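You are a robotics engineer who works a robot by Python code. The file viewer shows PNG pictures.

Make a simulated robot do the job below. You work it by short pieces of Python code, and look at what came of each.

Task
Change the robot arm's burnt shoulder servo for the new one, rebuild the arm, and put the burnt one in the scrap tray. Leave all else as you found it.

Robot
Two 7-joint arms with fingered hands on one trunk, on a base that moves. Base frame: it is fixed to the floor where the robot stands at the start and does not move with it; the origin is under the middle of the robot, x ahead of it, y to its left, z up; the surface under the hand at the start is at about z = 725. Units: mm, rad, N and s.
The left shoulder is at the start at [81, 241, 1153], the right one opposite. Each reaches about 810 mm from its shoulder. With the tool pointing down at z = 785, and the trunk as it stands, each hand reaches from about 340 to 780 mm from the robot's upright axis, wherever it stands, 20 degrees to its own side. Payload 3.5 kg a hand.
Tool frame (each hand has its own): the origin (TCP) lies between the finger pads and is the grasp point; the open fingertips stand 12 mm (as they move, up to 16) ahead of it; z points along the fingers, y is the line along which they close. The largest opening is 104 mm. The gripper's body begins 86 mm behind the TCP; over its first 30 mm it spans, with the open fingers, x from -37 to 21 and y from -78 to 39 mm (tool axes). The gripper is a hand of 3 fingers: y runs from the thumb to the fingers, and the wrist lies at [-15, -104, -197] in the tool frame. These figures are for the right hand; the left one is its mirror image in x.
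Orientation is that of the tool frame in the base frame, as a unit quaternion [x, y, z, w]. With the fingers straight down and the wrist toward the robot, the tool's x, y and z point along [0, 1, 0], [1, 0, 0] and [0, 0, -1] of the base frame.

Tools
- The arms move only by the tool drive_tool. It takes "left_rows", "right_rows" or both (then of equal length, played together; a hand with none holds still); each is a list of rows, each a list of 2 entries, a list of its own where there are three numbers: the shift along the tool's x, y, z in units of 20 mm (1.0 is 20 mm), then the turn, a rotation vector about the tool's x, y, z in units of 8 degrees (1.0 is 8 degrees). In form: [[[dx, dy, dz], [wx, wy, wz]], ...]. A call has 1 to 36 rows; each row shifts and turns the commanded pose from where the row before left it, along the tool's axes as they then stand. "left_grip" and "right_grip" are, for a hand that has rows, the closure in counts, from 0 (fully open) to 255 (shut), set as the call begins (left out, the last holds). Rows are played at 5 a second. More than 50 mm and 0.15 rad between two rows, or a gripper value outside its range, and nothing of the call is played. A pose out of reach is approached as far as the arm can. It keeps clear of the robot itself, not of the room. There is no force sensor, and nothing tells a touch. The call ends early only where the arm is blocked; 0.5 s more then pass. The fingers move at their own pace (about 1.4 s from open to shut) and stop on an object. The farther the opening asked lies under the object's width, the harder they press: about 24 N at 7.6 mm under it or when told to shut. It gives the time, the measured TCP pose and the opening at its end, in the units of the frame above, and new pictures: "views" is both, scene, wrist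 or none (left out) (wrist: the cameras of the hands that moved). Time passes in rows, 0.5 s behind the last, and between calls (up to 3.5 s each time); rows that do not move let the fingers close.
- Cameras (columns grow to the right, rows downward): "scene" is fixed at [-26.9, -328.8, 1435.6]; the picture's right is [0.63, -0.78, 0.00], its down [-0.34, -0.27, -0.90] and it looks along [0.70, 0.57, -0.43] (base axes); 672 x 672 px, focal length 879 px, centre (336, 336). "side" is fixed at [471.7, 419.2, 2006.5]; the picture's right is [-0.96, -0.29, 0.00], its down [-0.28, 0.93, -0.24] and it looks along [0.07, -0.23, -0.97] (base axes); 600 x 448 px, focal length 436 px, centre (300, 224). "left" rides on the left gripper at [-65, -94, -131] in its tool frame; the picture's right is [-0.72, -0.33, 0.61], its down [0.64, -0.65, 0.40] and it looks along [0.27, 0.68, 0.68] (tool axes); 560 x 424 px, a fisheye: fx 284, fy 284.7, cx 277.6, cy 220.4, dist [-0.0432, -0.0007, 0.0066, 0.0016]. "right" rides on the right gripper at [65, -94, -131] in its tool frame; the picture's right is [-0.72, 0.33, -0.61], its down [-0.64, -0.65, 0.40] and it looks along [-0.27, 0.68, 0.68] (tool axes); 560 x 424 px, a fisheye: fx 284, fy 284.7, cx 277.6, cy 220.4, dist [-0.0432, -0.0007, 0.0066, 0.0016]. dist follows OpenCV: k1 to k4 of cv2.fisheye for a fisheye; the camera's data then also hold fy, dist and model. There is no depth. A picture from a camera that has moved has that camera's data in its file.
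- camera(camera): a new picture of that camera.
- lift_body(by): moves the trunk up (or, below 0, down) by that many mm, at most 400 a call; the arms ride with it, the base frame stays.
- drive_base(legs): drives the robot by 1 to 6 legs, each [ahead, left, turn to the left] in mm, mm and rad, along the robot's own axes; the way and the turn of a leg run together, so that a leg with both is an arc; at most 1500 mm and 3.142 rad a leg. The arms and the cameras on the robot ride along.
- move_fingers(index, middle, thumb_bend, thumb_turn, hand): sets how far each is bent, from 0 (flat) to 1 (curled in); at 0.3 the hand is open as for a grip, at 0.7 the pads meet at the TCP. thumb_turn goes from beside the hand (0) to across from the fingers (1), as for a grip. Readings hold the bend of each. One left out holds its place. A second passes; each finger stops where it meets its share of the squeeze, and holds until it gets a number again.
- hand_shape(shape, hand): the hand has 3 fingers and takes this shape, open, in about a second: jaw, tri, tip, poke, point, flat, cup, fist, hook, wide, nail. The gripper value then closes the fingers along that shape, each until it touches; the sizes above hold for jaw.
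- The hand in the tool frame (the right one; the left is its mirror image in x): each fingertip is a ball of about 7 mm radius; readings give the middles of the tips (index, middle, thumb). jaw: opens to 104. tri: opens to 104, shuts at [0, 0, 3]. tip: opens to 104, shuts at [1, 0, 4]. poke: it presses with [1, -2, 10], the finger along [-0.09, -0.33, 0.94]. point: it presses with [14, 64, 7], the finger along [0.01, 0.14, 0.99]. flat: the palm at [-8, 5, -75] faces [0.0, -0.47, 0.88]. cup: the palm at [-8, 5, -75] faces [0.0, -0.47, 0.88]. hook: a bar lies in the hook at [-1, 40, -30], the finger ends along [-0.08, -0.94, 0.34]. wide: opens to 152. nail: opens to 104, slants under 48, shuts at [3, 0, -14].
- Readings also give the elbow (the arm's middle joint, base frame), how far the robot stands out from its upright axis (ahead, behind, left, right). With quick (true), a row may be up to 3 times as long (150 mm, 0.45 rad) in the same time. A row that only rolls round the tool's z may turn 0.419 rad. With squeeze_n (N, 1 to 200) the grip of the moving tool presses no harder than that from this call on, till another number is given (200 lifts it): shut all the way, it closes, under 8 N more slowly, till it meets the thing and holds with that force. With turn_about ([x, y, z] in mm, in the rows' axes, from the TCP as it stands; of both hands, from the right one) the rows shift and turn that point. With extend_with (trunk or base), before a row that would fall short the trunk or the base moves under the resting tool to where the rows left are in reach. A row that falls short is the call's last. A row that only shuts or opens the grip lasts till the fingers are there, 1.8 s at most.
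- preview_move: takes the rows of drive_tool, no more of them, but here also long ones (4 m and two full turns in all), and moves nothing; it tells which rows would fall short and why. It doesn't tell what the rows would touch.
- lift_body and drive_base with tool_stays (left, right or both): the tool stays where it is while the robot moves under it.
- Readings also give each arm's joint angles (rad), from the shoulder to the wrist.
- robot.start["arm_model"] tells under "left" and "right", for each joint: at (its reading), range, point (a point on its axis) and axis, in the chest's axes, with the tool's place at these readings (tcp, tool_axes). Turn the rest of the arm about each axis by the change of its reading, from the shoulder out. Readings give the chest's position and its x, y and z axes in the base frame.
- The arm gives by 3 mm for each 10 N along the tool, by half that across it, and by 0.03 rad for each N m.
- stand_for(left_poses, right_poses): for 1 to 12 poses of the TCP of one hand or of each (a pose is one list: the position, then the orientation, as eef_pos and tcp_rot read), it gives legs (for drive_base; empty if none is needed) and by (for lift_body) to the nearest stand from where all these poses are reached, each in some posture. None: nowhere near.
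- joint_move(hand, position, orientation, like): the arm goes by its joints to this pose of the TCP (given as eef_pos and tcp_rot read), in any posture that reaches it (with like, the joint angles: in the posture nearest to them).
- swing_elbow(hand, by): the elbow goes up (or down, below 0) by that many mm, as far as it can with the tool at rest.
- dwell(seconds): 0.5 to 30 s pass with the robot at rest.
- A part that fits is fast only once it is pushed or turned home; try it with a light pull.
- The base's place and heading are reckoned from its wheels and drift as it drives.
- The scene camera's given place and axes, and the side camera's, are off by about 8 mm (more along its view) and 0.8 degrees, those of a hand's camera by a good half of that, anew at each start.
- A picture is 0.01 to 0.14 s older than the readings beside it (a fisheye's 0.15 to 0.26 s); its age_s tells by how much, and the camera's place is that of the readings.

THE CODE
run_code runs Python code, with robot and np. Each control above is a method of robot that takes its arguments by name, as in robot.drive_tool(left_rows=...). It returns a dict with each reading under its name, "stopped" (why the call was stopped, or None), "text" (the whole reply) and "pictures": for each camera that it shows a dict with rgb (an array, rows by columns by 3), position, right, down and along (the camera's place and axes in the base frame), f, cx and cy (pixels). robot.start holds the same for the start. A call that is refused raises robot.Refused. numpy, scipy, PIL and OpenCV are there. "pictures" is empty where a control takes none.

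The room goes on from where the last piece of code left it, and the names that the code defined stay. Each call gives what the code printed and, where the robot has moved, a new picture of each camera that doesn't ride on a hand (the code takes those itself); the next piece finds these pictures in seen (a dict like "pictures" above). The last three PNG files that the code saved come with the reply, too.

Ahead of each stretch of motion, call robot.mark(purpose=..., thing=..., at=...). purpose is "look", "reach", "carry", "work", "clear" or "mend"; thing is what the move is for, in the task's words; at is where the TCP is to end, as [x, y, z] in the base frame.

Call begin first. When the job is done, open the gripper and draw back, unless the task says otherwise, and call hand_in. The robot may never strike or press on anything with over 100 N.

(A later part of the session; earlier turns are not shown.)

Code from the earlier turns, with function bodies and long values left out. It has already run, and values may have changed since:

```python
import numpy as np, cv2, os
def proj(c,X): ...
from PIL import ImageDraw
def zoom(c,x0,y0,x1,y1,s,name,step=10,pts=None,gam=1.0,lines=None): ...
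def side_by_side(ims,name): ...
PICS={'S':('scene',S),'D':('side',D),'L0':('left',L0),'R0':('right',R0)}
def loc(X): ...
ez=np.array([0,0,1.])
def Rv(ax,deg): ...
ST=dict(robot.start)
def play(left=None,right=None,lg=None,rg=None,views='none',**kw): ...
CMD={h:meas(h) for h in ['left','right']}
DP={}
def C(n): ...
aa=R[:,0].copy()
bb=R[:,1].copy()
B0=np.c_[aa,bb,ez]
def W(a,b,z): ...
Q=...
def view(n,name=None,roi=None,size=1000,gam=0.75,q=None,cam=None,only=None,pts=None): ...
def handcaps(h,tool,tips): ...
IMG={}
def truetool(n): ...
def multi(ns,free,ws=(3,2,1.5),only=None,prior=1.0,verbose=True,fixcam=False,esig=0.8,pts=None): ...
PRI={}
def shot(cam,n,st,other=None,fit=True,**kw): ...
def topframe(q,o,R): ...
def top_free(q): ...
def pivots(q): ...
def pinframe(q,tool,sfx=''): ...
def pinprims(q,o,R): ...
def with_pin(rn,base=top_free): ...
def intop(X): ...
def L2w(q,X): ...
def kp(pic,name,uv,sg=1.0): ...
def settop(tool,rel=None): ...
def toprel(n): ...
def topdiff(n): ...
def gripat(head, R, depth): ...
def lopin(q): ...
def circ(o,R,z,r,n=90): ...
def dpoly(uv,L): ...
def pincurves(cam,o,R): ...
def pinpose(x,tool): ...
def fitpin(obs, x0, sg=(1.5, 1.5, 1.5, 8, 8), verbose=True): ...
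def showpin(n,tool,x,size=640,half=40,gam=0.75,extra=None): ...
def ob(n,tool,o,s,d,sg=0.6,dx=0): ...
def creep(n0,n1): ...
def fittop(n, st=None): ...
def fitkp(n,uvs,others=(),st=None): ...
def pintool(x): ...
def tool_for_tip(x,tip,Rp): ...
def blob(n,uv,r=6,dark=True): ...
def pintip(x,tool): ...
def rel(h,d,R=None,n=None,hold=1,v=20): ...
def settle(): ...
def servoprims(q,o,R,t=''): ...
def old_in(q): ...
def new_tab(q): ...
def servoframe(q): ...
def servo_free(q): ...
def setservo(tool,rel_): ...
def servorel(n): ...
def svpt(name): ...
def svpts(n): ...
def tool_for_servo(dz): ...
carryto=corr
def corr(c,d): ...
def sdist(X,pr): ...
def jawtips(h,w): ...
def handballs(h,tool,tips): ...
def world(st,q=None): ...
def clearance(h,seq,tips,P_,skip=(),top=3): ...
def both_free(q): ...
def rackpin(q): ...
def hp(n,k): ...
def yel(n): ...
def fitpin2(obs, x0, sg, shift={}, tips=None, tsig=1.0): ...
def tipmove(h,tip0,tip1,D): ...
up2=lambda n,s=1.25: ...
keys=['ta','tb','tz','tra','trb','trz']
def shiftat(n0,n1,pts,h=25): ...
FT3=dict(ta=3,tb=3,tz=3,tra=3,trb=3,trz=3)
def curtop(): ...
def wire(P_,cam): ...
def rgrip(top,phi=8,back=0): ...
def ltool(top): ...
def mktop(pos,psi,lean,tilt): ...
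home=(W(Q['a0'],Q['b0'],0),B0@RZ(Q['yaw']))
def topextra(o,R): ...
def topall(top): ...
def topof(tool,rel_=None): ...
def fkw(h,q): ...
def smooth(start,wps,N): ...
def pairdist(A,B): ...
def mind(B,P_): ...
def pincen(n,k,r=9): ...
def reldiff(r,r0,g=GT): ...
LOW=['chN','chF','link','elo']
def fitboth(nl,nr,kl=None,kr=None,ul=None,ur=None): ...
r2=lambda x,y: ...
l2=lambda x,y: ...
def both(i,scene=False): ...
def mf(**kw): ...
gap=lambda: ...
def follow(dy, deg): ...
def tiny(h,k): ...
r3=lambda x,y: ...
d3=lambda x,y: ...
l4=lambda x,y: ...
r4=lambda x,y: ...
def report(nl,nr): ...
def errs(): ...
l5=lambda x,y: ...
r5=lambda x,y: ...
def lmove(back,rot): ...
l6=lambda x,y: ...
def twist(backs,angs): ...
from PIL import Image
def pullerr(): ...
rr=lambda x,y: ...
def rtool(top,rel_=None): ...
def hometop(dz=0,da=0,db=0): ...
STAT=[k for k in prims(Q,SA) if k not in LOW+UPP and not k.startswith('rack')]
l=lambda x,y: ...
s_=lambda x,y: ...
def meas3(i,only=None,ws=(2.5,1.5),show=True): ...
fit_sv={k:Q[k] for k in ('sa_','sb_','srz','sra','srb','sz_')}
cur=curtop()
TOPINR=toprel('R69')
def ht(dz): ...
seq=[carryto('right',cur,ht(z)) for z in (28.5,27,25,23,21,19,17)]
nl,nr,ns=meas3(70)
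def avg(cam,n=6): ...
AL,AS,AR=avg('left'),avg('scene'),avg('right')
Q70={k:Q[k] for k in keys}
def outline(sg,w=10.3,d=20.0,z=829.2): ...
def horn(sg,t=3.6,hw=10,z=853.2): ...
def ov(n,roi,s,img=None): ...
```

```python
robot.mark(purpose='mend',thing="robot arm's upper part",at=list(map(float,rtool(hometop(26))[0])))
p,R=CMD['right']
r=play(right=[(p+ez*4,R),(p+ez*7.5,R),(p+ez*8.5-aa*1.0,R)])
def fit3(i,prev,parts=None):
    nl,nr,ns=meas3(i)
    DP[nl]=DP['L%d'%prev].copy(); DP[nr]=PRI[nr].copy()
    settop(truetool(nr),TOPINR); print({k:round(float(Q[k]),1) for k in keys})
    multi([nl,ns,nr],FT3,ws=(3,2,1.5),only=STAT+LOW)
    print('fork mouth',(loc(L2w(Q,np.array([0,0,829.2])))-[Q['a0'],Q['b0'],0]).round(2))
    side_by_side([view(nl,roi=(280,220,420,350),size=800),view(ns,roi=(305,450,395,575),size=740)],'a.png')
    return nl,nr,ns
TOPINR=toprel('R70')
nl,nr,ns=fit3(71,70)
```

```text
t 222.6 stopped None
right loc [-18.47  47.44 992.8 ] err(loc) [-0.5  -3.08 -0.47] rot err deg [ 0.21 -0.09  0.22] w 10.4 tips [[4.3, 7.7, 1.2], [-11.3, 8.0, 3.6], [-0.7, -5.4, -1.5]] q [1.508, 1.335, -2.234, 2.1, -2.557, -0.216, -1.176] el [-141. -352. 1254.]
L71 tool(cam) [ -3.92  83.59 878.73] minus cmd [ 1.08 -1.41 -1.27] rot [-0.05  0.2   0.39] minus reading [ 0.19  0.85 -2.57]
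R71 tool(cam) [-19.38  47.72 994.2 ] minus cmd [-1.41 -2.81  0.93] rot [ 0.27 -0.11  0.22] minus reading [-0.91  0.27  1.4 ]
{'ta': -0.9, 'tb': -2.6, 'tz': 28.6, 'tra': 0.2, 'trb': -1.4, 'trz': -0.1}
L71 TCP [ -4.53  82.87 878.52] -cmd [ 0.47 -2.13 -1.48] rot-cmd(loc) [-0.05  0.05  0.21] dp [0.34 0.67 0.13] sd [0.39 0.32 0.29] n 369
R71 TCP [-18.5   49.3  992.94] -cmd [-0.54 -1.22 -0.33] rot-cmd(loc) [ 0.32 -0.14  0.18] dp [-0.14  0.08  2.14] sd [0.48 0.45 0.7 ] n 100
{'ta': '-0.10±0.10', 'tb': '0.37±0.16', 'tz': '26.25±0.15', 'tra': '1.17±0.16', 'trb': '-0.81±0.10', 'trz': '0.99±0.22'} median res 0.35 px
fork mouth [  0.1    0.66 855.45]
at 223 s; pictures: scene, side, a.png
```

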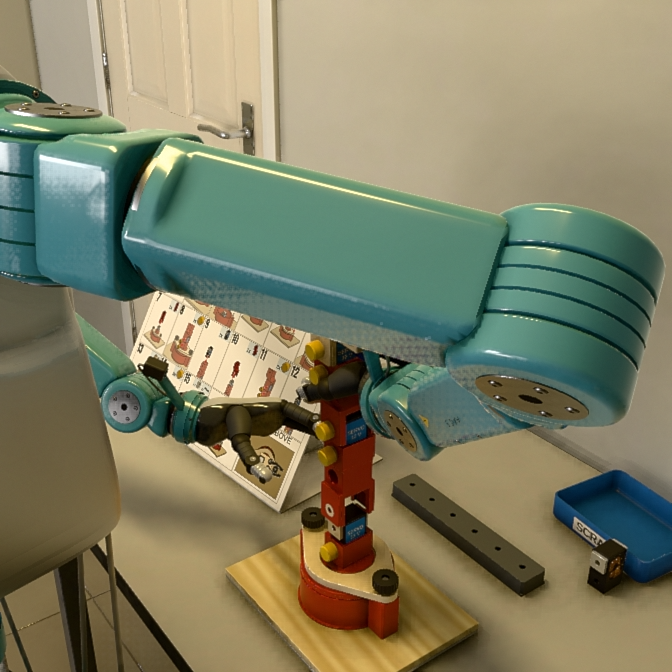

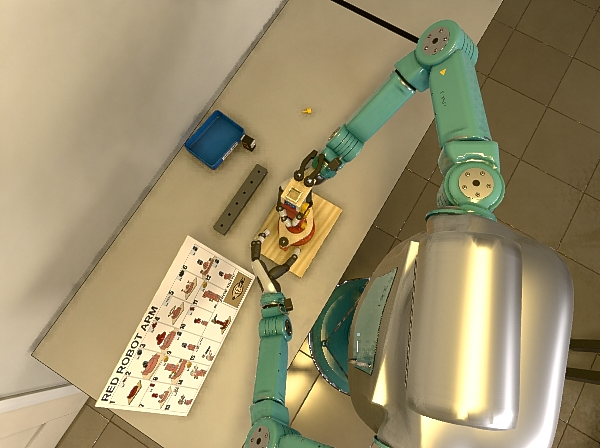

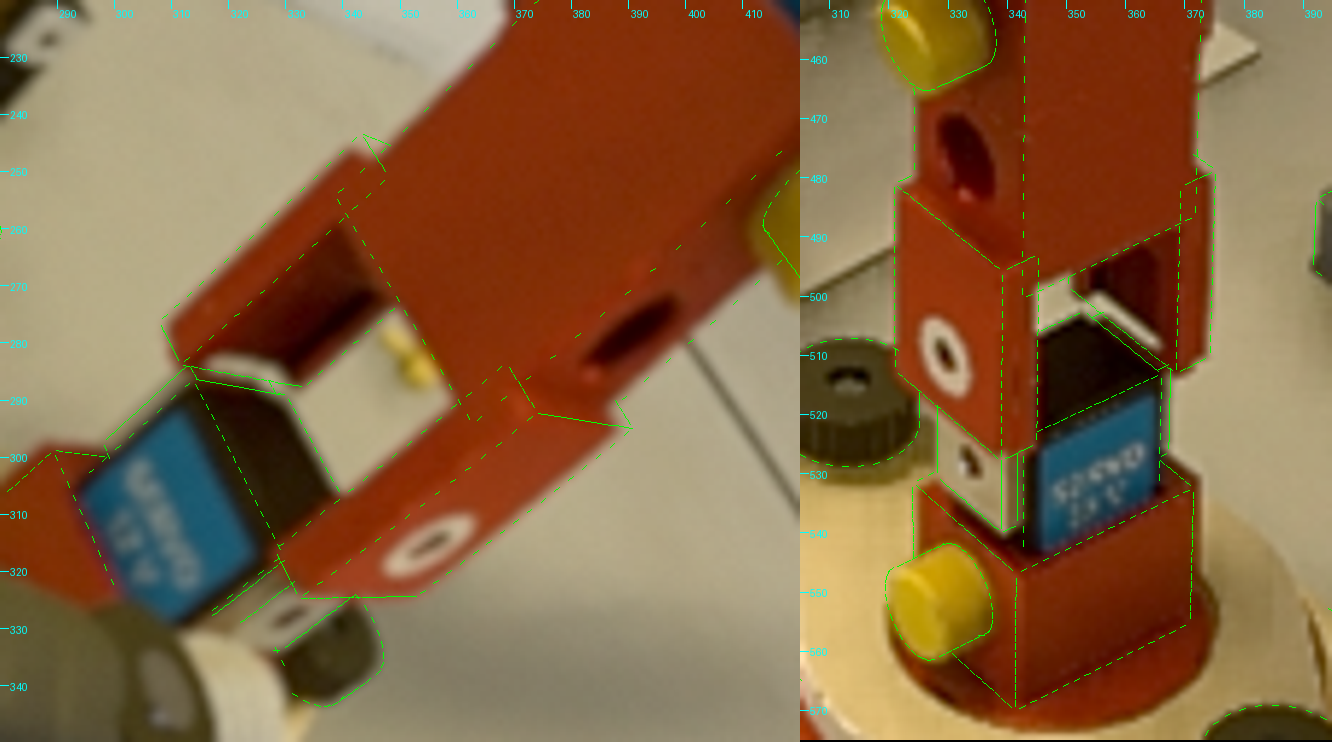

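```python
import cv2
def imshift(n1,n2,roi):
    x0,y0,x1,y1=roi; g=lambda n:cv2.GaussianBlur(PICS[n][1]['rgb'].astype(np.float32).mean(2),(0,0),0.8)
    A=g(n1)[y0:y1,x0:x1]; Bi=g(n2)[y0:y1,x0:x1]; M=np.eye(2,3,dtype=np.float32)
    cc,M=cv2.findTransformECC(A,Bi,M,cv2.MOTION_TRANSLATION,(cv2.TERM_CRITERIA_EPS|cv2.TERM_CRITERIA_COUNT,100,1e-6),None,1); return M[:,2].round(2),round(cc,4)
for n in ('L68','L70','L71'): print(n,imshift('L69',n,(285,298,318,328)),imshift('L69',n,(180,330,260,410)),imshift('L69',n,(10,20,120,150)))
def samecam(n,ref):
    h,c=PICS[n]; c2=dict(PICS[ref][1]); c2['rgb']=c['rgb']; PICS[n]=(h,c2); DP[n]=DP[ref].copy(); PRI[n]=PRI[ref].copy(); IMG.pop(n,None)
samecam('L71','L69')
Q.update(ta=-0.3,tb=-0.5,tz=25.5,tra=0.3,trb=-0.8,trz=0)
multi(['L71','S71','R71'],FT3,ws=(3,2,1.5),only=LOW,fixcam=True)
print('fork mouth',(loc(L2w(Q,np.array([0,0,829.2])))-[Q['a0'],Q['b0'],0]).round(2))
side_by_side([view('L71',roi=(280,190,450,350),size=800),view('S71',roi=(305,430,395,575),size=740)],'a.png')
```

```text
L68 (array([0.15, 0.2 ], dtype=float32), 0.9829) (array([-0.01,  0.07], dtype=float32), 0.9987) (array([-0.05, -0.12], dtype=float32), 0.9993)
L70 (array([0.05, 0.03], dtype=float32), 0.9908) (array([-0.05,  0.01], dtype=float32), 0.9998) (array([0.  , 0.05], dtype=float32), 0.9998)
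L71 (array([0.29, 0.25], dtype=float32), 0.9703) (array([0.12, 0.02], dtype=float32), 0.9994) (array([ 0.19, -0.27], dtype=float32), 0.9944)
L71 TCP [ -5.84  84.97 880.15] -cmd [-0.84 -0.03  0.15] rot-cmd(loc) [-0.23  0.12  0.34] dp [ 0.1   0.13 -2.55] sd [0. 0. 0.] n 250
R71 TCP [-18.5   49.3  992.94] -cmd [-0.54 -1.22 -0.33] rot-cmd(loc) [ 0.32 -0.14  0.18] dp [-0.14  0.08  2.14] sd [0. 0. 0.] n 54
{'ta': '-0.01±0.06', 'tb': '0.28±0.13', 'tz': '25.59±0.06', 'tra': '0.82±0.13', 'trb': '-0.88±0.08', 'trz': '0.99±0.19'} median res 0.31 px
fork mouth [  0.2    0.48 854.79]
at 223 s; pictures: a.png
```

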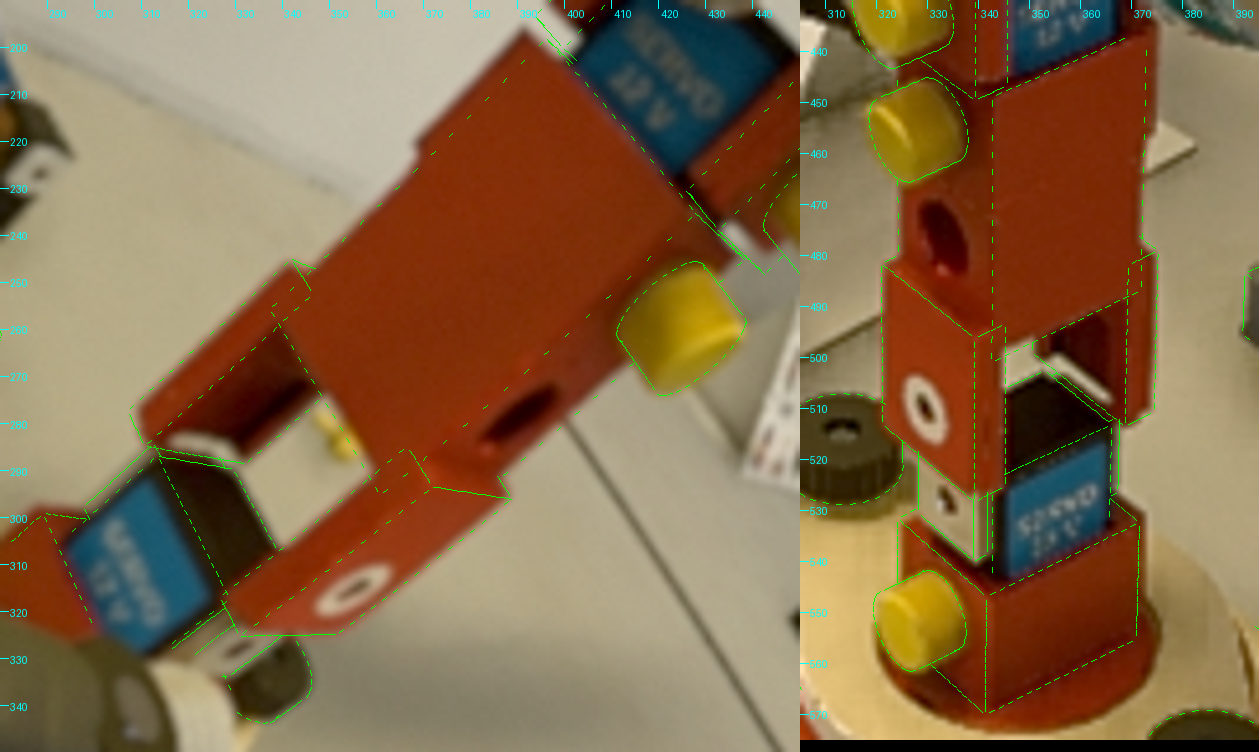

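```python
cur=curtop(); TOPINR=toprel('R71')
def ht(dz,da=-0.15,db=-0.2): return home[0]+ez*dz+bb*db+aa*da,home[1]@Rv([0,0,1],0.3)
robot.mark(purpose='carry',thing="robot arm's upper part",at=list(map(float,rtool(hometop(0))[0])))
seq=[carryto('right',cur,ht(z)) for z in (26,25.6,24.5,23,21.5,20)]
r=play(right=seq)
def fit3(i,seed=None):
    nl,nr,ns=meas3(i); print(imshift('L69',nl,(180,330,260,410)))
    samecam(nl,'L69'); DP[nr]=PRI[nr].copy(); DP[ns]=DP['S69'].copy()
    settop(truetool(nr),TOPINR); print('by hand',{k:round(float(Q[k]),1) for k in keys})
    if seed: Q.update(seed)
    multi([nl,ns],FT3,ws=(4,3,2,1.5),only=LOW,fixcam=True)
    print('fork mouth',(loc(L2w(Q,np.array([0,0,829.2])))-[Q['a0'],Q['b0'],0]).round(2))
    side_by_side([view(nl,roi=(280,190,450,350),size=800),view(ns,roi=(305,430,395,575),size=740)],'a.png')
    return nl,nr,ns
nl,nr,ns=fit3(72,dict(ta=0,tb=0,tz=21.5,tra=0,trb=0,trz=0))
```

```text
t 224.3 stopped None
right loc [-15.27  51.47 987.  ] err(loc) [ 0.33 -0.56 -0.23] rot err deg [-0.06 -0.08 -0.22] w 9.6 tips [[5.7, 5.6, 1.7], [-11.0, 6.7, 1.7], [-0.8, -1.7, -1.8]] q [1.464, 1.321, -2.189, 2.098, -2.517, -0.176, -1.201] el [-136. -347. 1252.]
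L72 tool(cam) [ -3.92  83.58 878.74] minus cmd [ 1.08 -1.42 -1.26] rot [-0.05  0.2   0.38] minus reading [ 0.26  0.97 -2.56]
R72 tool(cam) [-16.6   50.65 985.97] minus cmd [-1.   -1.38 -1.26] rot [-0.02 -0.16 -0.  ] minus reading [-1.33 -0.81 -1.03]
(array([0.05, 0.03], dtype=float32), 0.9997)
by hand {'ta': -0.1, 'tb': -0.7, 'tz': 19.8, 'tra': -0.3, 'trb': -0.0, 'trz': 0.1}
L72 TCP [ -5.84  84.97 880.15] -cmd [-0.84 -0.03  0.15] rot-cmd(loc) [-0.23  0.12  0.34] dp [ 0.1   0.13 -2.55] sd [0. 0. 0.] n 240
{'ta': '0.70±0.07', 'tb': '1.26±0.13', 'tz': '21.61±0.07', 'tra': '-0.43±0.15', 'trb': '-0.86±0.10', 'trz': '0.29±0.22'} median res 0.33 px
fork mouth [  0.91   1.16 850.81]
at 224 s; pictures: scene, side, a.png
```

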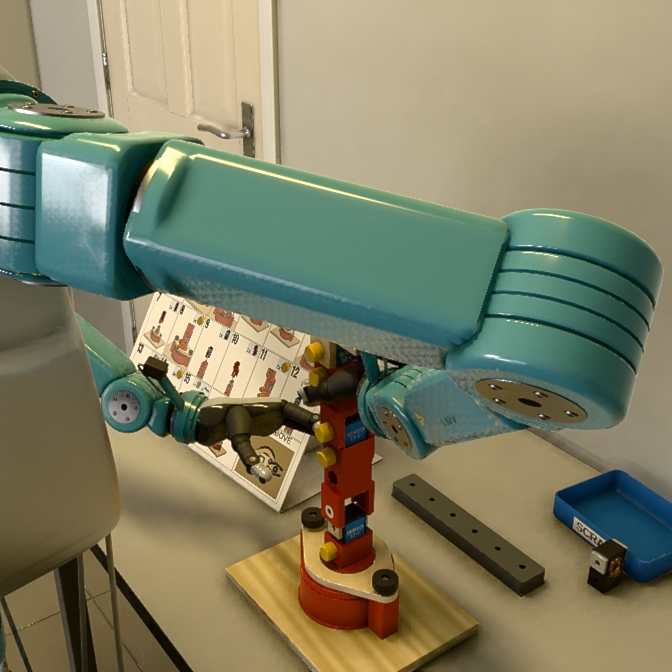

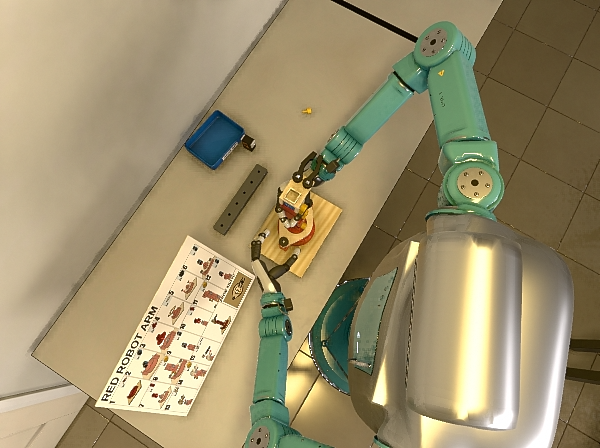

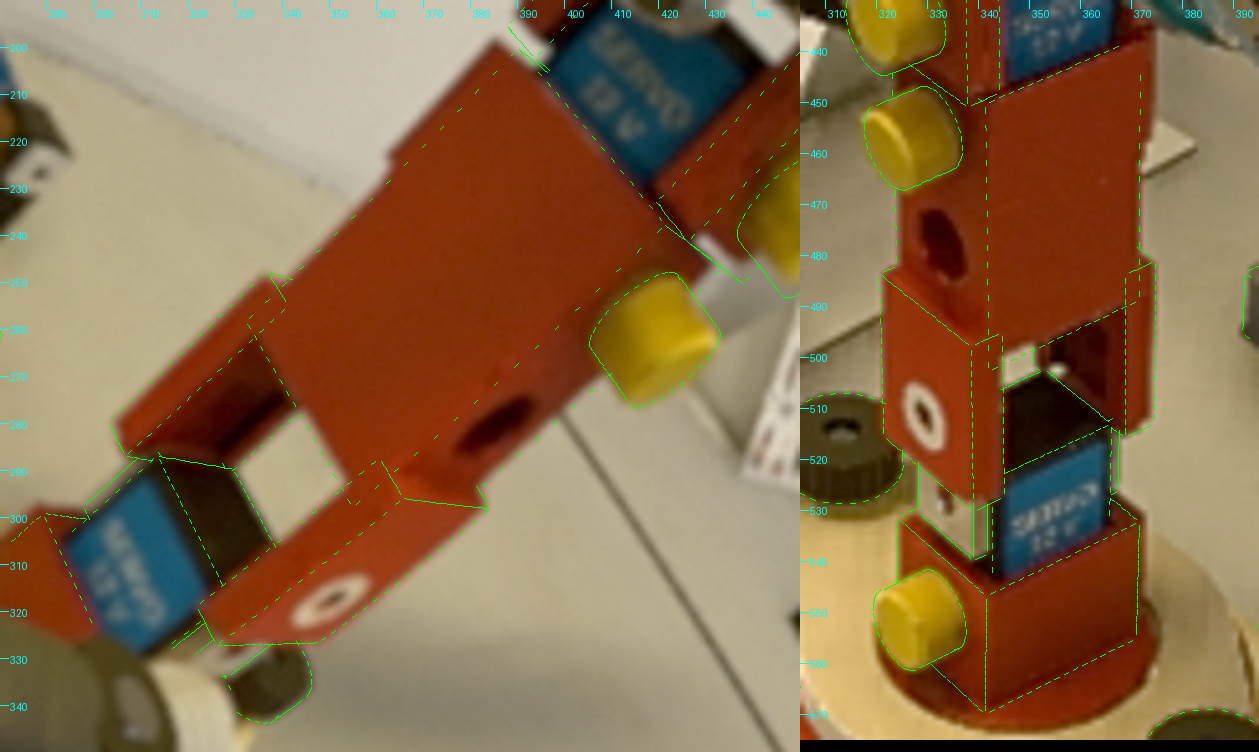

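```python
from scipy.ndimage import map_coordinates
AL,AS=avg('left',8),avg('scene',8)
def rect(img,cam,b,a0=-30,a1=30,z0=825,z1=895,st=0.1):
    A,Z=np.meshgrid(np.arange(a0,a1,st),np.arange(z1,z0,-st)); X=W(Q['a0'],Q['b0']+b,0)+A.reshape(-1,1)*aa+Z.reshape(-1,1)*ez
    uv=proj(cam,X)-0.5
    return np.stack([map_coordinates(img[...,k].astype(float),[uv[:,1],uv[:,0]],order=3,mode='nearest').reshape(A.shape) for k in range(3)],-1)
def showrect(img,cam,b,**kw):
    r=rect(img,cam,b,**kw); im=Image.fromarray((255*(np.clip(r,0,255)/255)**0.65).astype(np.uint8)); d=ImageDraw.Draw(im)
    for a_ in(-24,-20,-16,0,16,20,24):
        for y in range(0,im.height,20): d.line([((a_+30)*10,y),((a_+30)*10,y+5)],fill=(0,255,0))
    for z in (828.2,843,853): d.line([(0,(895-z)*10),(30,(895-z)*10)],fill=(0,255,255))
    return im
side_by_side([showrect(AL,C('L72'),12),showrect(AL,C('L72'),15.8)],'a.png')
side_by_side([showrect(AS,C('S72'),-12),showrect(AS,C('S72'),-15.8)],'b.png')
```

```text
at 224 s; pictures: a.png, b.png
```

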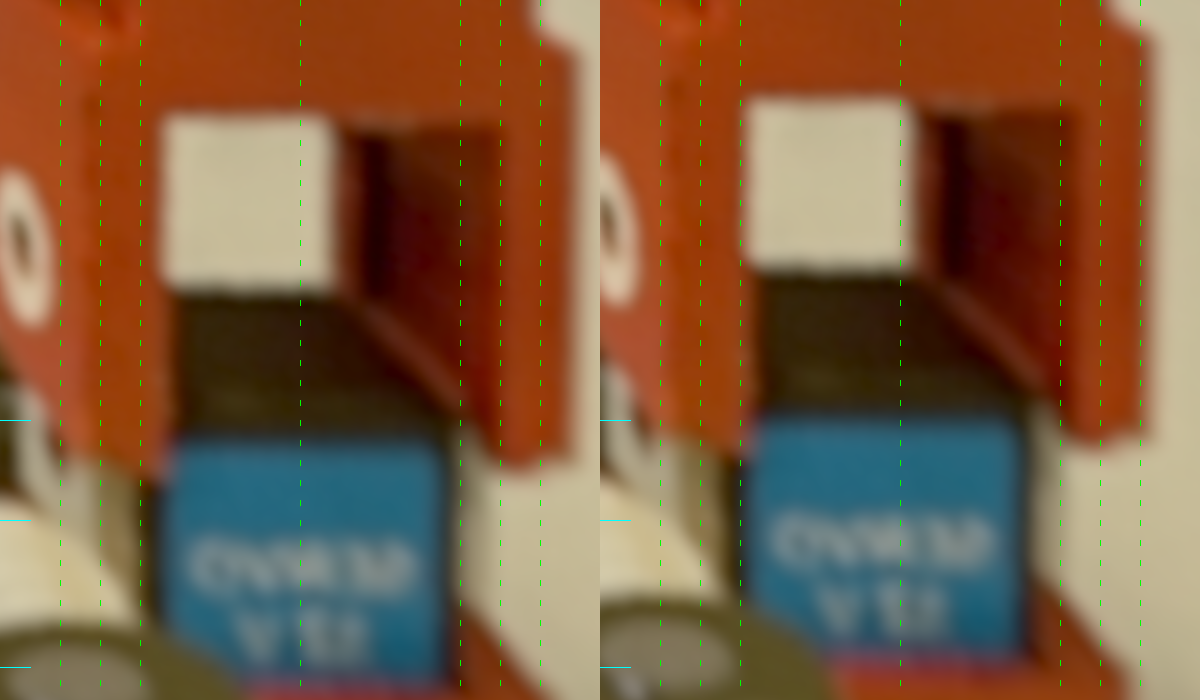

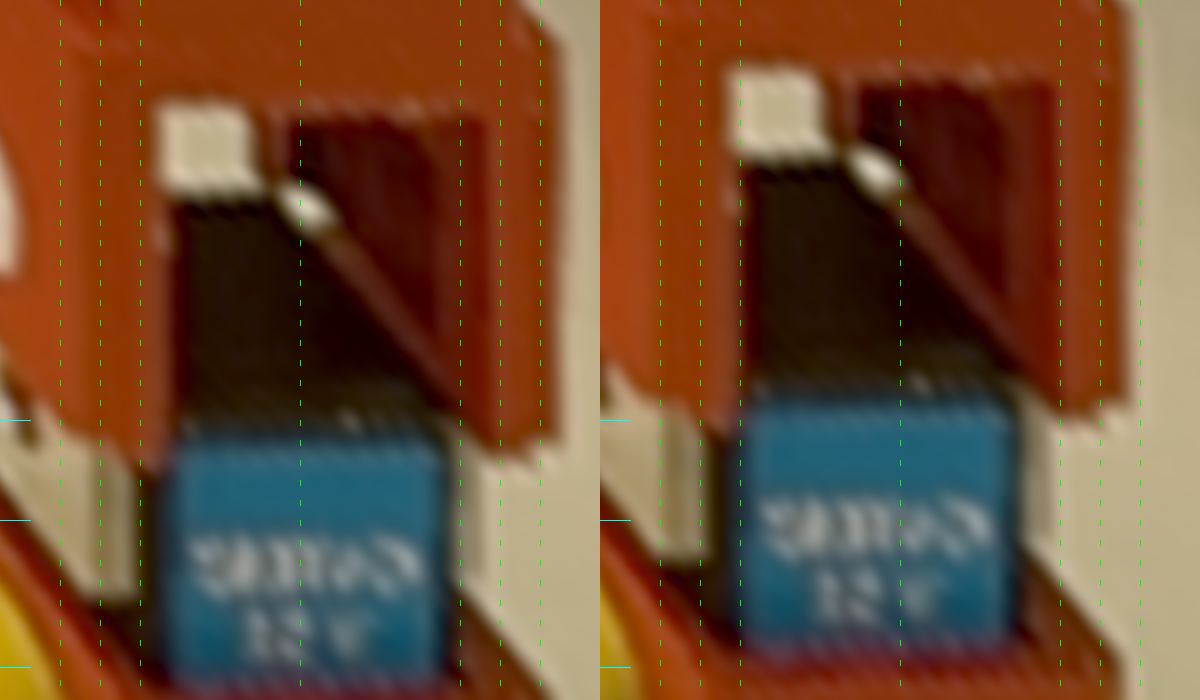

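```python
from scipy.ndimage import gaussian_filter1d
def lin(x): return (np.clip(x,0,255)/255)**2.2
def edgepos(img,cam,b,z0,z1,ac,ch,w=2.5):
    r=rect(img,cam,b,a0=ac-6,a1=ac+6,z0=z0,z1=z1); pr=(lin(r)@np.array(ch,float)).mean(0); g=np.abs(np.gradient(gaussian_filter1d(pr,3))); x=np.arange(ac-6,ac+6,0.1)[:len(g)]
    m=np.abs(x-ac)<w; j=np.argmax(g*m); k=(np.abs(x-x[j])<1.5); gg=np.maximum(g[k]-0.3*g[j],0); return (x[k]*gg).sum()/gg.sum()
def offs(nl,ns,tz,il=None,is_=None):
    out=[]
    for n,img,sg in((nl,il,1),(ns,is_,-1)):
        img=PICS[n][1]['rgb'] if img is None else img; cam=C(n)
        lab=[edgepos(img,cam,12*sg,840 if sg>0 else 832,845,a_,(0,0.3,0.7)) for a_ in(-13.5,14)]
        zb=829.2+tz
        nin=edgepos(img,cam,15.8*sg,zb+3,zb+9,-15.3,(1,0,0)); fin=edgepos(img,cam,15.8*sg,zb+4,zb+14,16.6,(1,0,0),w=1.8); fout=edgepos(img,cam,15.8*sg,zb+4,zb+14,24,(0,.5,.5))
        d=loc(cam['position']); k=d[0]/(d[1]-15*sg)
        print(n,'label',np.round(lab,2),'mid %.2f'%np.mean(lab),'near in %.2f far in %.2f far out %.2f'%(nin,fin,fout),'k %.2f'%k)
        out.append(((nin+fin)/2-np.mean(lab),k))
    s=np.linalg.solve([[1,-out[0][1]],[1,-out[1][1]]],[out[0][0],out[1][0]]); print('   => da %.2f db %.2f'%tuple(s)); return s
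offs('L69','S69',29); offs('L70','S70',22.3); offs('L71','S71',25.6); offs('L72','S72',21.6,AL,AS)
# the seated fork at the start, for comparison
print([k for k in PICS if k.startswith('S')])
```

```text
L69 label [-12.61  16.85] mid 2.12 near in -15.69 far in 16.99 far out 24.73 k -0.52
S69 label [-11.53  13.75] mid 1.11 near in -15.01 far in 17.35 far out 25.75 k 0.79
   => da -0.86 db -1.17
L70 label [-12.6   16.85] mid 2.12 near in -15.55 far in 16.92 far out 24.80 k -0.52
S70 label [-11.65  13.6 ] mid 0.97 near in -16.19 far in 16.68 far out 24.55 k 0.79
   => da -1.16 db -0.54
L71 label [-12.99  16.7 ] mid 1.85 near in -16.66 far in 16.41 far out 24.35 k -0.52
S71 label [-11.54  17.25] mid 2.86 near in -16.31 far in 16.19 far out 23.59 k 0.79
   => da -2.35 db 0.71
L72 label [-12.72  16.86] mid 2.07 near in -15.25 far in 17.72 far out 25.71 k -0.52
S72 label [-11.35  12.5 ] mid 0.57 near in -16.75 far in 16.10 far out 23.39 k 0.79
   => da -0.86 db 0.05
['S', 'S1', 'S4', 'S7', 'S10', 'S15', 'S16', 'S17', 'S18', 'S19', 'S20', 'S25', 'S26', 'S27', 'S28', 'S29', 'S31', 'S32', 'S34', 'S35', 'S36', 'S38', 'S39', 'S59', 'S68', 'S69', 'S70', 'S71', 'S72']
at 224 s; pictures: none, as the robot has not moved
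```

```python
def labmid(img,cam,sg):
    r=rect(img,cam,12*sg,a0=-20,a1=20,z0=844,z1=849); pr=(r[...,2]-r[...,0]).mean(0); x=np.arange(-20,20,0.1)[:len(pr)]
    hi=np.median(pr[np.abs(x)<9]); lo=-8; th=(hi+lo)/2; k=np.where(pr>th)[0]; 
    r=rect(img,cam,12*sg,a0=-20,a1=20,z0=836,z1=841); pr2=r[...,0].mean(0); pr2=np.clip(pr2-45,0,None)*(np.abs(x)<13.3)
    r=rect(img,cam,12*sg,a0=-20,a1=20,z0=836,z1=845); pr3=(r[...,2]-r[...,0]).mean(0); k3=np.where(pr3>(np.median(pr3[np.abs(x)<9])-8)/2)[0]
    return x[k[0]],x[k[-1]],(x*pr2).sum()/pr2.sum(),x[k3[0]],x[k3[-1]]
for n,sg in(('L68',1),('L69',1),('L71',1),('S68',-1),('S69',-1),('S71',-1)):
    v=labmid(PICS[n][1]['rgb'],C(n),sg); print(n,np.round(v,2),'mid',round((v[0]+v[1])/2,2),round((v[3]+v[4])/2,2))
# seated fork on the old servo at the start, same scene camera
for n in ('S','S1','S4','S7'):
    img=PICS[n][1]['rgb']; cam=C('S69')
    print(n,[round(edgepos(img,cam,-15.8,z0,z1,a_,ch,w=2),2) for z0,z1,a_,ch in((834,850,-16,(1,0,0)),(834,850,16.3,(1,0,0)),(840,860,24,(0,.5,.5)))])
side_by_side([showrect(PICS['S1'][1]['rgb'],C('S69'),-15.8,z0=810,z1=880),showrect(AS,C('S69'),-15.8,z0=810,z1=880)],'a.png')
```

```text
L68 [-13.   13.8   1.  -13.4  14.3] mid 0.4 0.45
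L69 [-13.    13.6    0.59 -13.4   14.2 ] mid 0.3 0.4
L71 [-13.4   13.3    1.06 -13.9   13.8 ] mid -0.05 -0.05
S68 [-11.9   14.     2.68 -12.5   14.5 ] mid 1.05 1.0
S69 [-11.8   14.1    2.96 -12.4   14.6 ] mid 1.15 1.1
S71 [-11.8   13.9    3.33 -12.4   14.5 ] mid 1.05 1.05
S [np.float64(-16.72), np.float64(16.6), np.float64(23.78)]
S1 [np.float64(-18.41), np.float64(14.86), np.float64(23.8)]
S4 [np.float64(-14.14), np.float64(18.79), np.float64(25.95)]
S7 [np.float64(-18.23), np.float64(15.43), np.float64(26.17)]
at 224 s; pictures: a.png
```

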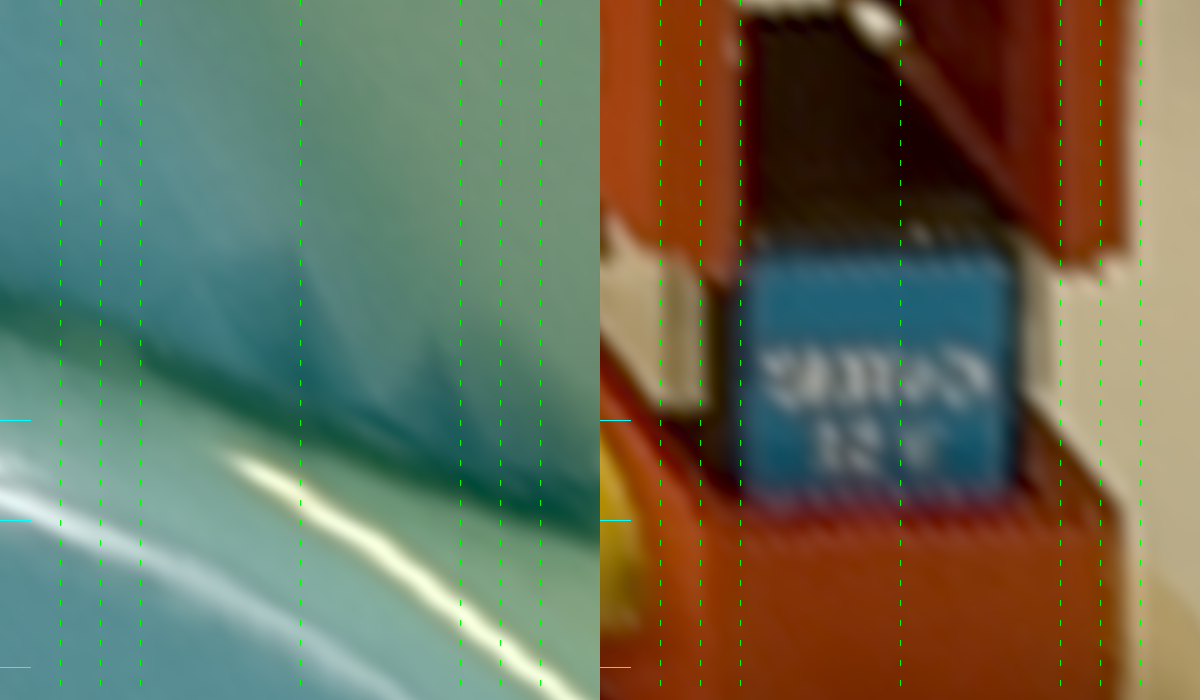

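```python
p,R=CMD['right']
r=play(right=[(p-bb*1.0,R),(p-bb*1.8-ez*1.2,R),(p-bb*2.0-ez*3,R),(p-bb*2.0-ez*5,R)])
TOPINR=toprel('R72')
nl,nr,ns=fit3(73,dict(ta=0.5,tb=0,tz=19,tra=0,trb=-0.8,trz=0))
```

```text
t 225.8 stopped None
right loc [-14.94  48.56 983.5 ] err(loc) [ 0.67 -1.47  1.27] rot err deg [-0.06 -0.08 -0.22] w 9.3 tips [[6.7, 6.9, 1.3], [-11.6, 5.9, 2.2], [-0.8, -3.7, -1.4]] q [1.447, 1.318, -2.182, 2.08, -2.513, -0.192, -1.211] el [-136. -346. 1248.]
L73 tool(cam) [ -4.03  83.55 878.75] minus cmd [ 0.97 -1.45 -1.25] rot [-0.06  0.2   0.38] minus reading [ 0.16  0.93 -2.55]
R73 tool(cam) [-14.48  48.6  982.57] minus cmd [ 1.12 -1.43  0.34] rot [ 0.02 -0.18 -0.1 ] minus reading [ 0.45  0.04 -0.93]
(array([-0.01,  0.06], dtype=float32), 0.9996)
by hand {'ta': 1.9, 'tb': -1.2, 'tz': 18.1, 'tra': -0.4, 'trb': -0.9, 'trz': 0.2}
L73 TCP [ -5.84  84.97 880.15] -cmd [-0.84 -0.03  0.15] rot-cmd(loc) [-0.23  0.12  0.34] dp [ 0.1   0.13 -2.55] sd [0. 0. 0.] n 234
{'ta': '0.98±0.07', 'tb': '0.57±0.13', 'tz': '16.75±0.07', 'tra': '0.35±0.14', 'trb': '-0.43±0.10', 'trz': '0.43±0.22'} median res 0.32 px
fork mouth [  1.08   0.66 845.95]
at 226 s; pictures: scene, side, a.png
```

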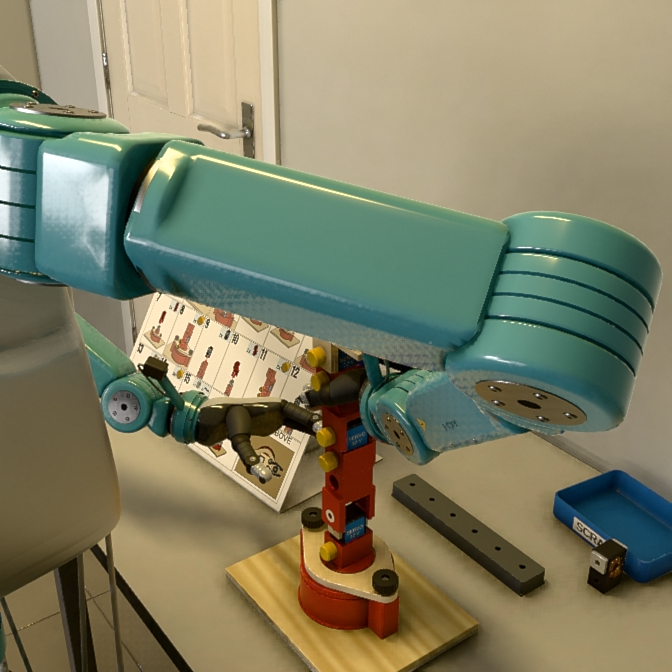

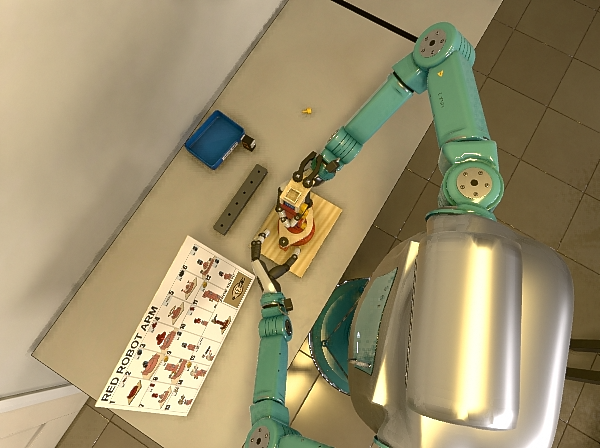

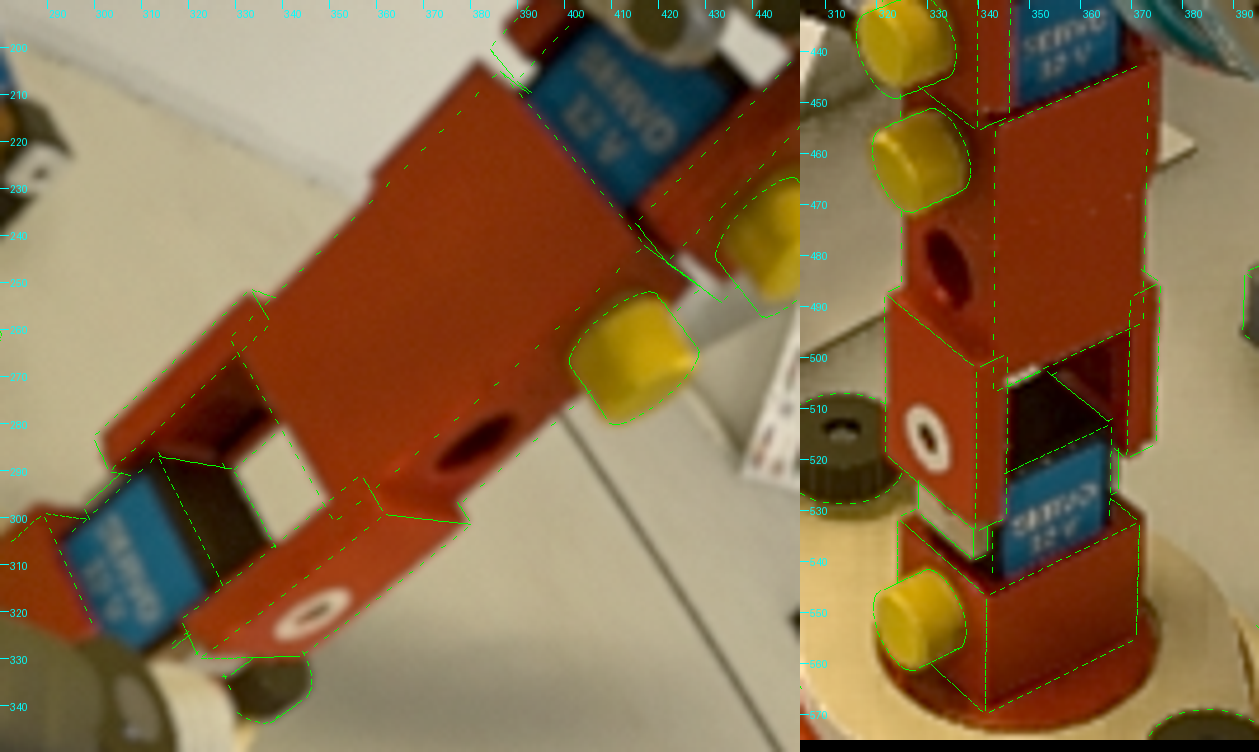

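```python
p,R=CMD['right']
r=play(right=[(p-bb*min(0.6,0.1*d)-ez*d,R) for d in (2,5,8,11,14,16,17.5,18)])
TOPINR=toprel('R73')
nl,nr,ns=fit3(74,dict(ta=0.7,tb=0,tz=1,tra=0,trb=-0.3,trz=0))
```

```text
t 227.5 stopped None
right loc [-14.6   48.44 966.5 ] err(loc) [ 1.01 -0.99  2.27] rot err deg [ 0.02 -0.24 -0.14] w 10.0 tips [[5.1, 5.4, 2.1], [-11.0, 5.7, 0.7], [-1.0, -3.0, -0.9]] q [1.339, 1.292, -2.114, 2.032, -2.464, -0.218, -1.286] el [-134. -342. 1236.]
L74 tool(cam) [ -4.05  83.65 878.74] minus cmd [ 0.95 -1.35 -1.26] rot [-0.05  0.2   0.38] minus reading [ 0.16  0.94 -2.56]
R74 tool(cam) [-15.65  47.97 964.97] minus cmd [-0.05 -1.45  0.74] rot [ 0.06 -0.2  -0.02] minus reading [-1.06 -0.47 -1.53]
(array([0.  , 0.03], dtype=float32), 0.9994)
by hand {'ta': 0.6, 'tb': 0.3, 'tz': -0.6, 'tra': 0.4, 'trb': -0.4, 'trz': 0.5}
L74 TCP [ -5.84  84.97 880.15] -cmd [-0.84 -0.03  0.15] rot-cmd(loc) [-0.23  0.12  0.34] dp [ 0.1   0.13 -2.55] sd [0. 0. 0.] n 189
{'ta': '1.00±0.08', 'tb': '0.54±0.14', 'tz': '-0.08±0.08', 'tra': '1.01±0.15', 'trb': '-0.74±0.11', 'trz': '0.19±0.25'} median res 0.29 px
fork mouth [  1.18   0.78 829.12]
at 228 s; pictures: scene, side, a.png
```

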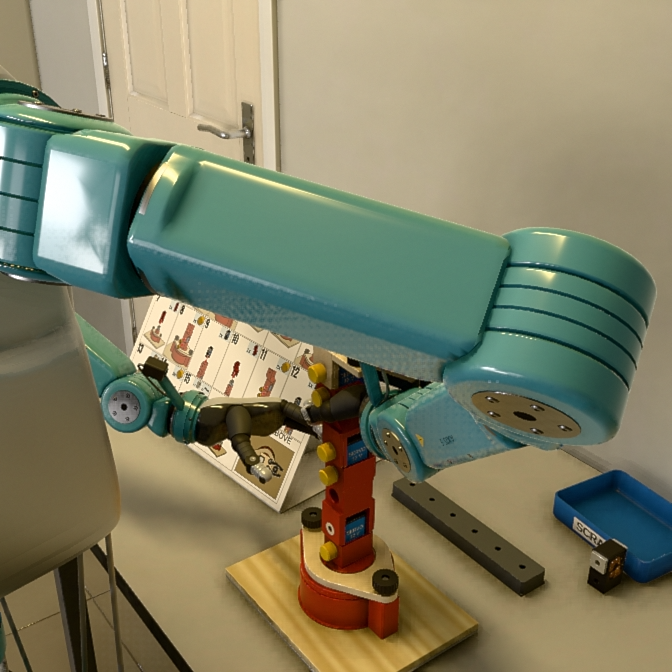

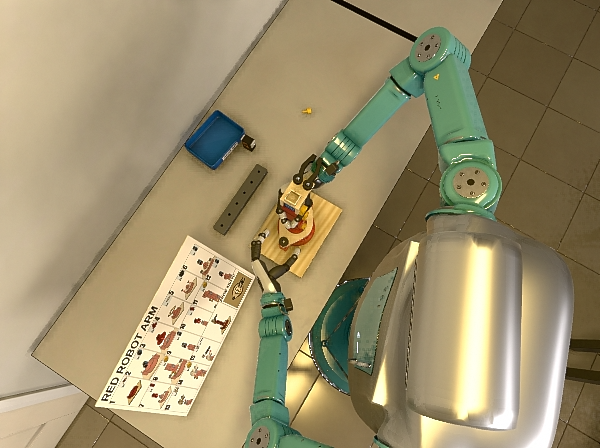

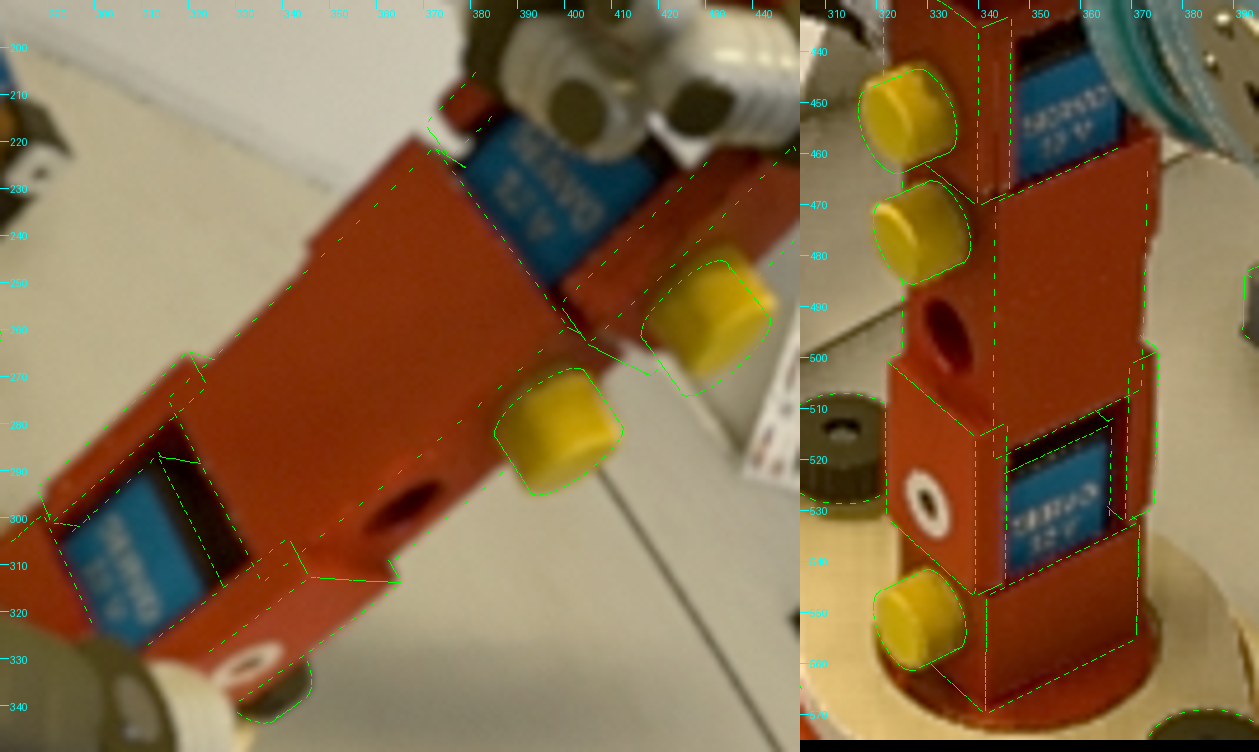

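```python
Q.update(ta=0.8,tb=0.3,tz=0,tra=0.8,trb=-0.6,trz=0.2); TOPINR=toprel('R74'); TP=curtop()
tool=truetool('R74')
for w in (None,40,70,104):
    tips=ST['right_fingertips'] if w is None else jawtips('right',w)
    caps=handcaps('right',tool,tips)
    print(w,[ (intop(c[0]).round().astype(int).tolist(),intop(c[1]).round().astype(int).tolist(),c[2]) for c in caps[6:9]],[ (intop(c[1]).round().astype(int).tolist()) for c in caps[0:6]])
    clearance('right',[tool],tips,topall(TP),top=6)
print((B0.T@tool[1]).round(2).T)
zoom(C('L74'),340,90,560,300,5,'a.png',gam=0.7)
zoom(C('R74'),150,40,560,424,3,'b.png',gam=0.7)
```

```text
None [([-18, 46, 966], [-18, 36, 972], 8.5), ([-18, 36, 972], [-14, 10, 985], 11), ([-14, 10, 985], [3, -22, 996], 16)] [[7, 46, 971], [22, 26, 982], [34, -7, 1002], [5, 38, 955], [20, 16, 963], [31, -20, 978]]
0 [-15.  48. 966.] [(-28.5, '_link2', 'thumb'), (-17.9, 'wsock', 'thumb'), (-16.2, 'slant', 'thumb'), (-14.1, 'chF2', 'middle'), (-11.4, 'jaws', 'wrist'), (-8.0, 'blue', 'palm')]
40 [([-42, 43, 972], [-39, 29, 978], 8.5), ([-39, 29, 978], [-30, 5, 990], 11), ([-30, 5, 990], [-1, -24, 997], 16)] [[22, 51, 967], [35, 30, 979], [34, -7, 1002], [20, 43, 951], [32, 20, 959], [31, -20, 978]]
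0 [-15.  48. 966.] [(-19.5, '_link2', 'thumb'), (-12.1, 'wsock', 'thumb'), (-11.4, 'jaws', 'wrist'), (-10.8, 'wlo', 'thumb'), (-8.5, 'slant', 'thumb'), (-8.0, 'blue', 'palm')]
70 [([-56, 38, 976], [-52, 25, 982], 8.5), ([-52, 25, 982], [-40, 2, 992], 11), ([-40, 2, 992], [-4, -25, 998], 16)] [[32, 55, 964], [44, 33, 976], [34, -7, 1002], [30, 46, 948], [41, 23, 957], [31, -20, 978]]
0 [-15.  48. 966.] [(-17.4, '_link2', 'thumb'), (-11.4, 'jaws', 'wrist'), (-8.0, 'blue', 'palm'), (-7.4, 'wsock', 'thumb'), (-6.1, 'wlo', 'thumb'), (-4.9, 'slant', 'thumb')]
104 [([-71, 33, 980], [-67, 20, 987], 8.5), ([-67, 20, 987], [-51, -2, 996], 11), ([-51, -2, 996], [-7, -26, 999], 16)] [[44, 58, 961], [54, 37, 973], [34, -7, 1002], [42, 50, 944], [51, 27, 954], [31, -20, 978]]
0 [-15.  48. 966.] [(-11.4, 'jaws', 'wrist'), (-11.2, '_link2', 'thumb'), (-8.0, 'blue', 'palm'), (-3.0, 'slant', 'palm'), (-1.4, 'chF2', 'middle'), (-1.2, 'wsock', 'thumb')]
[[ 0.1   0.44  0.89]
 [ 0.92  0.31 -0.26]
 [-0.39  0.84 -0.37]]
at 228 s; pictures: a.png, b.png
```

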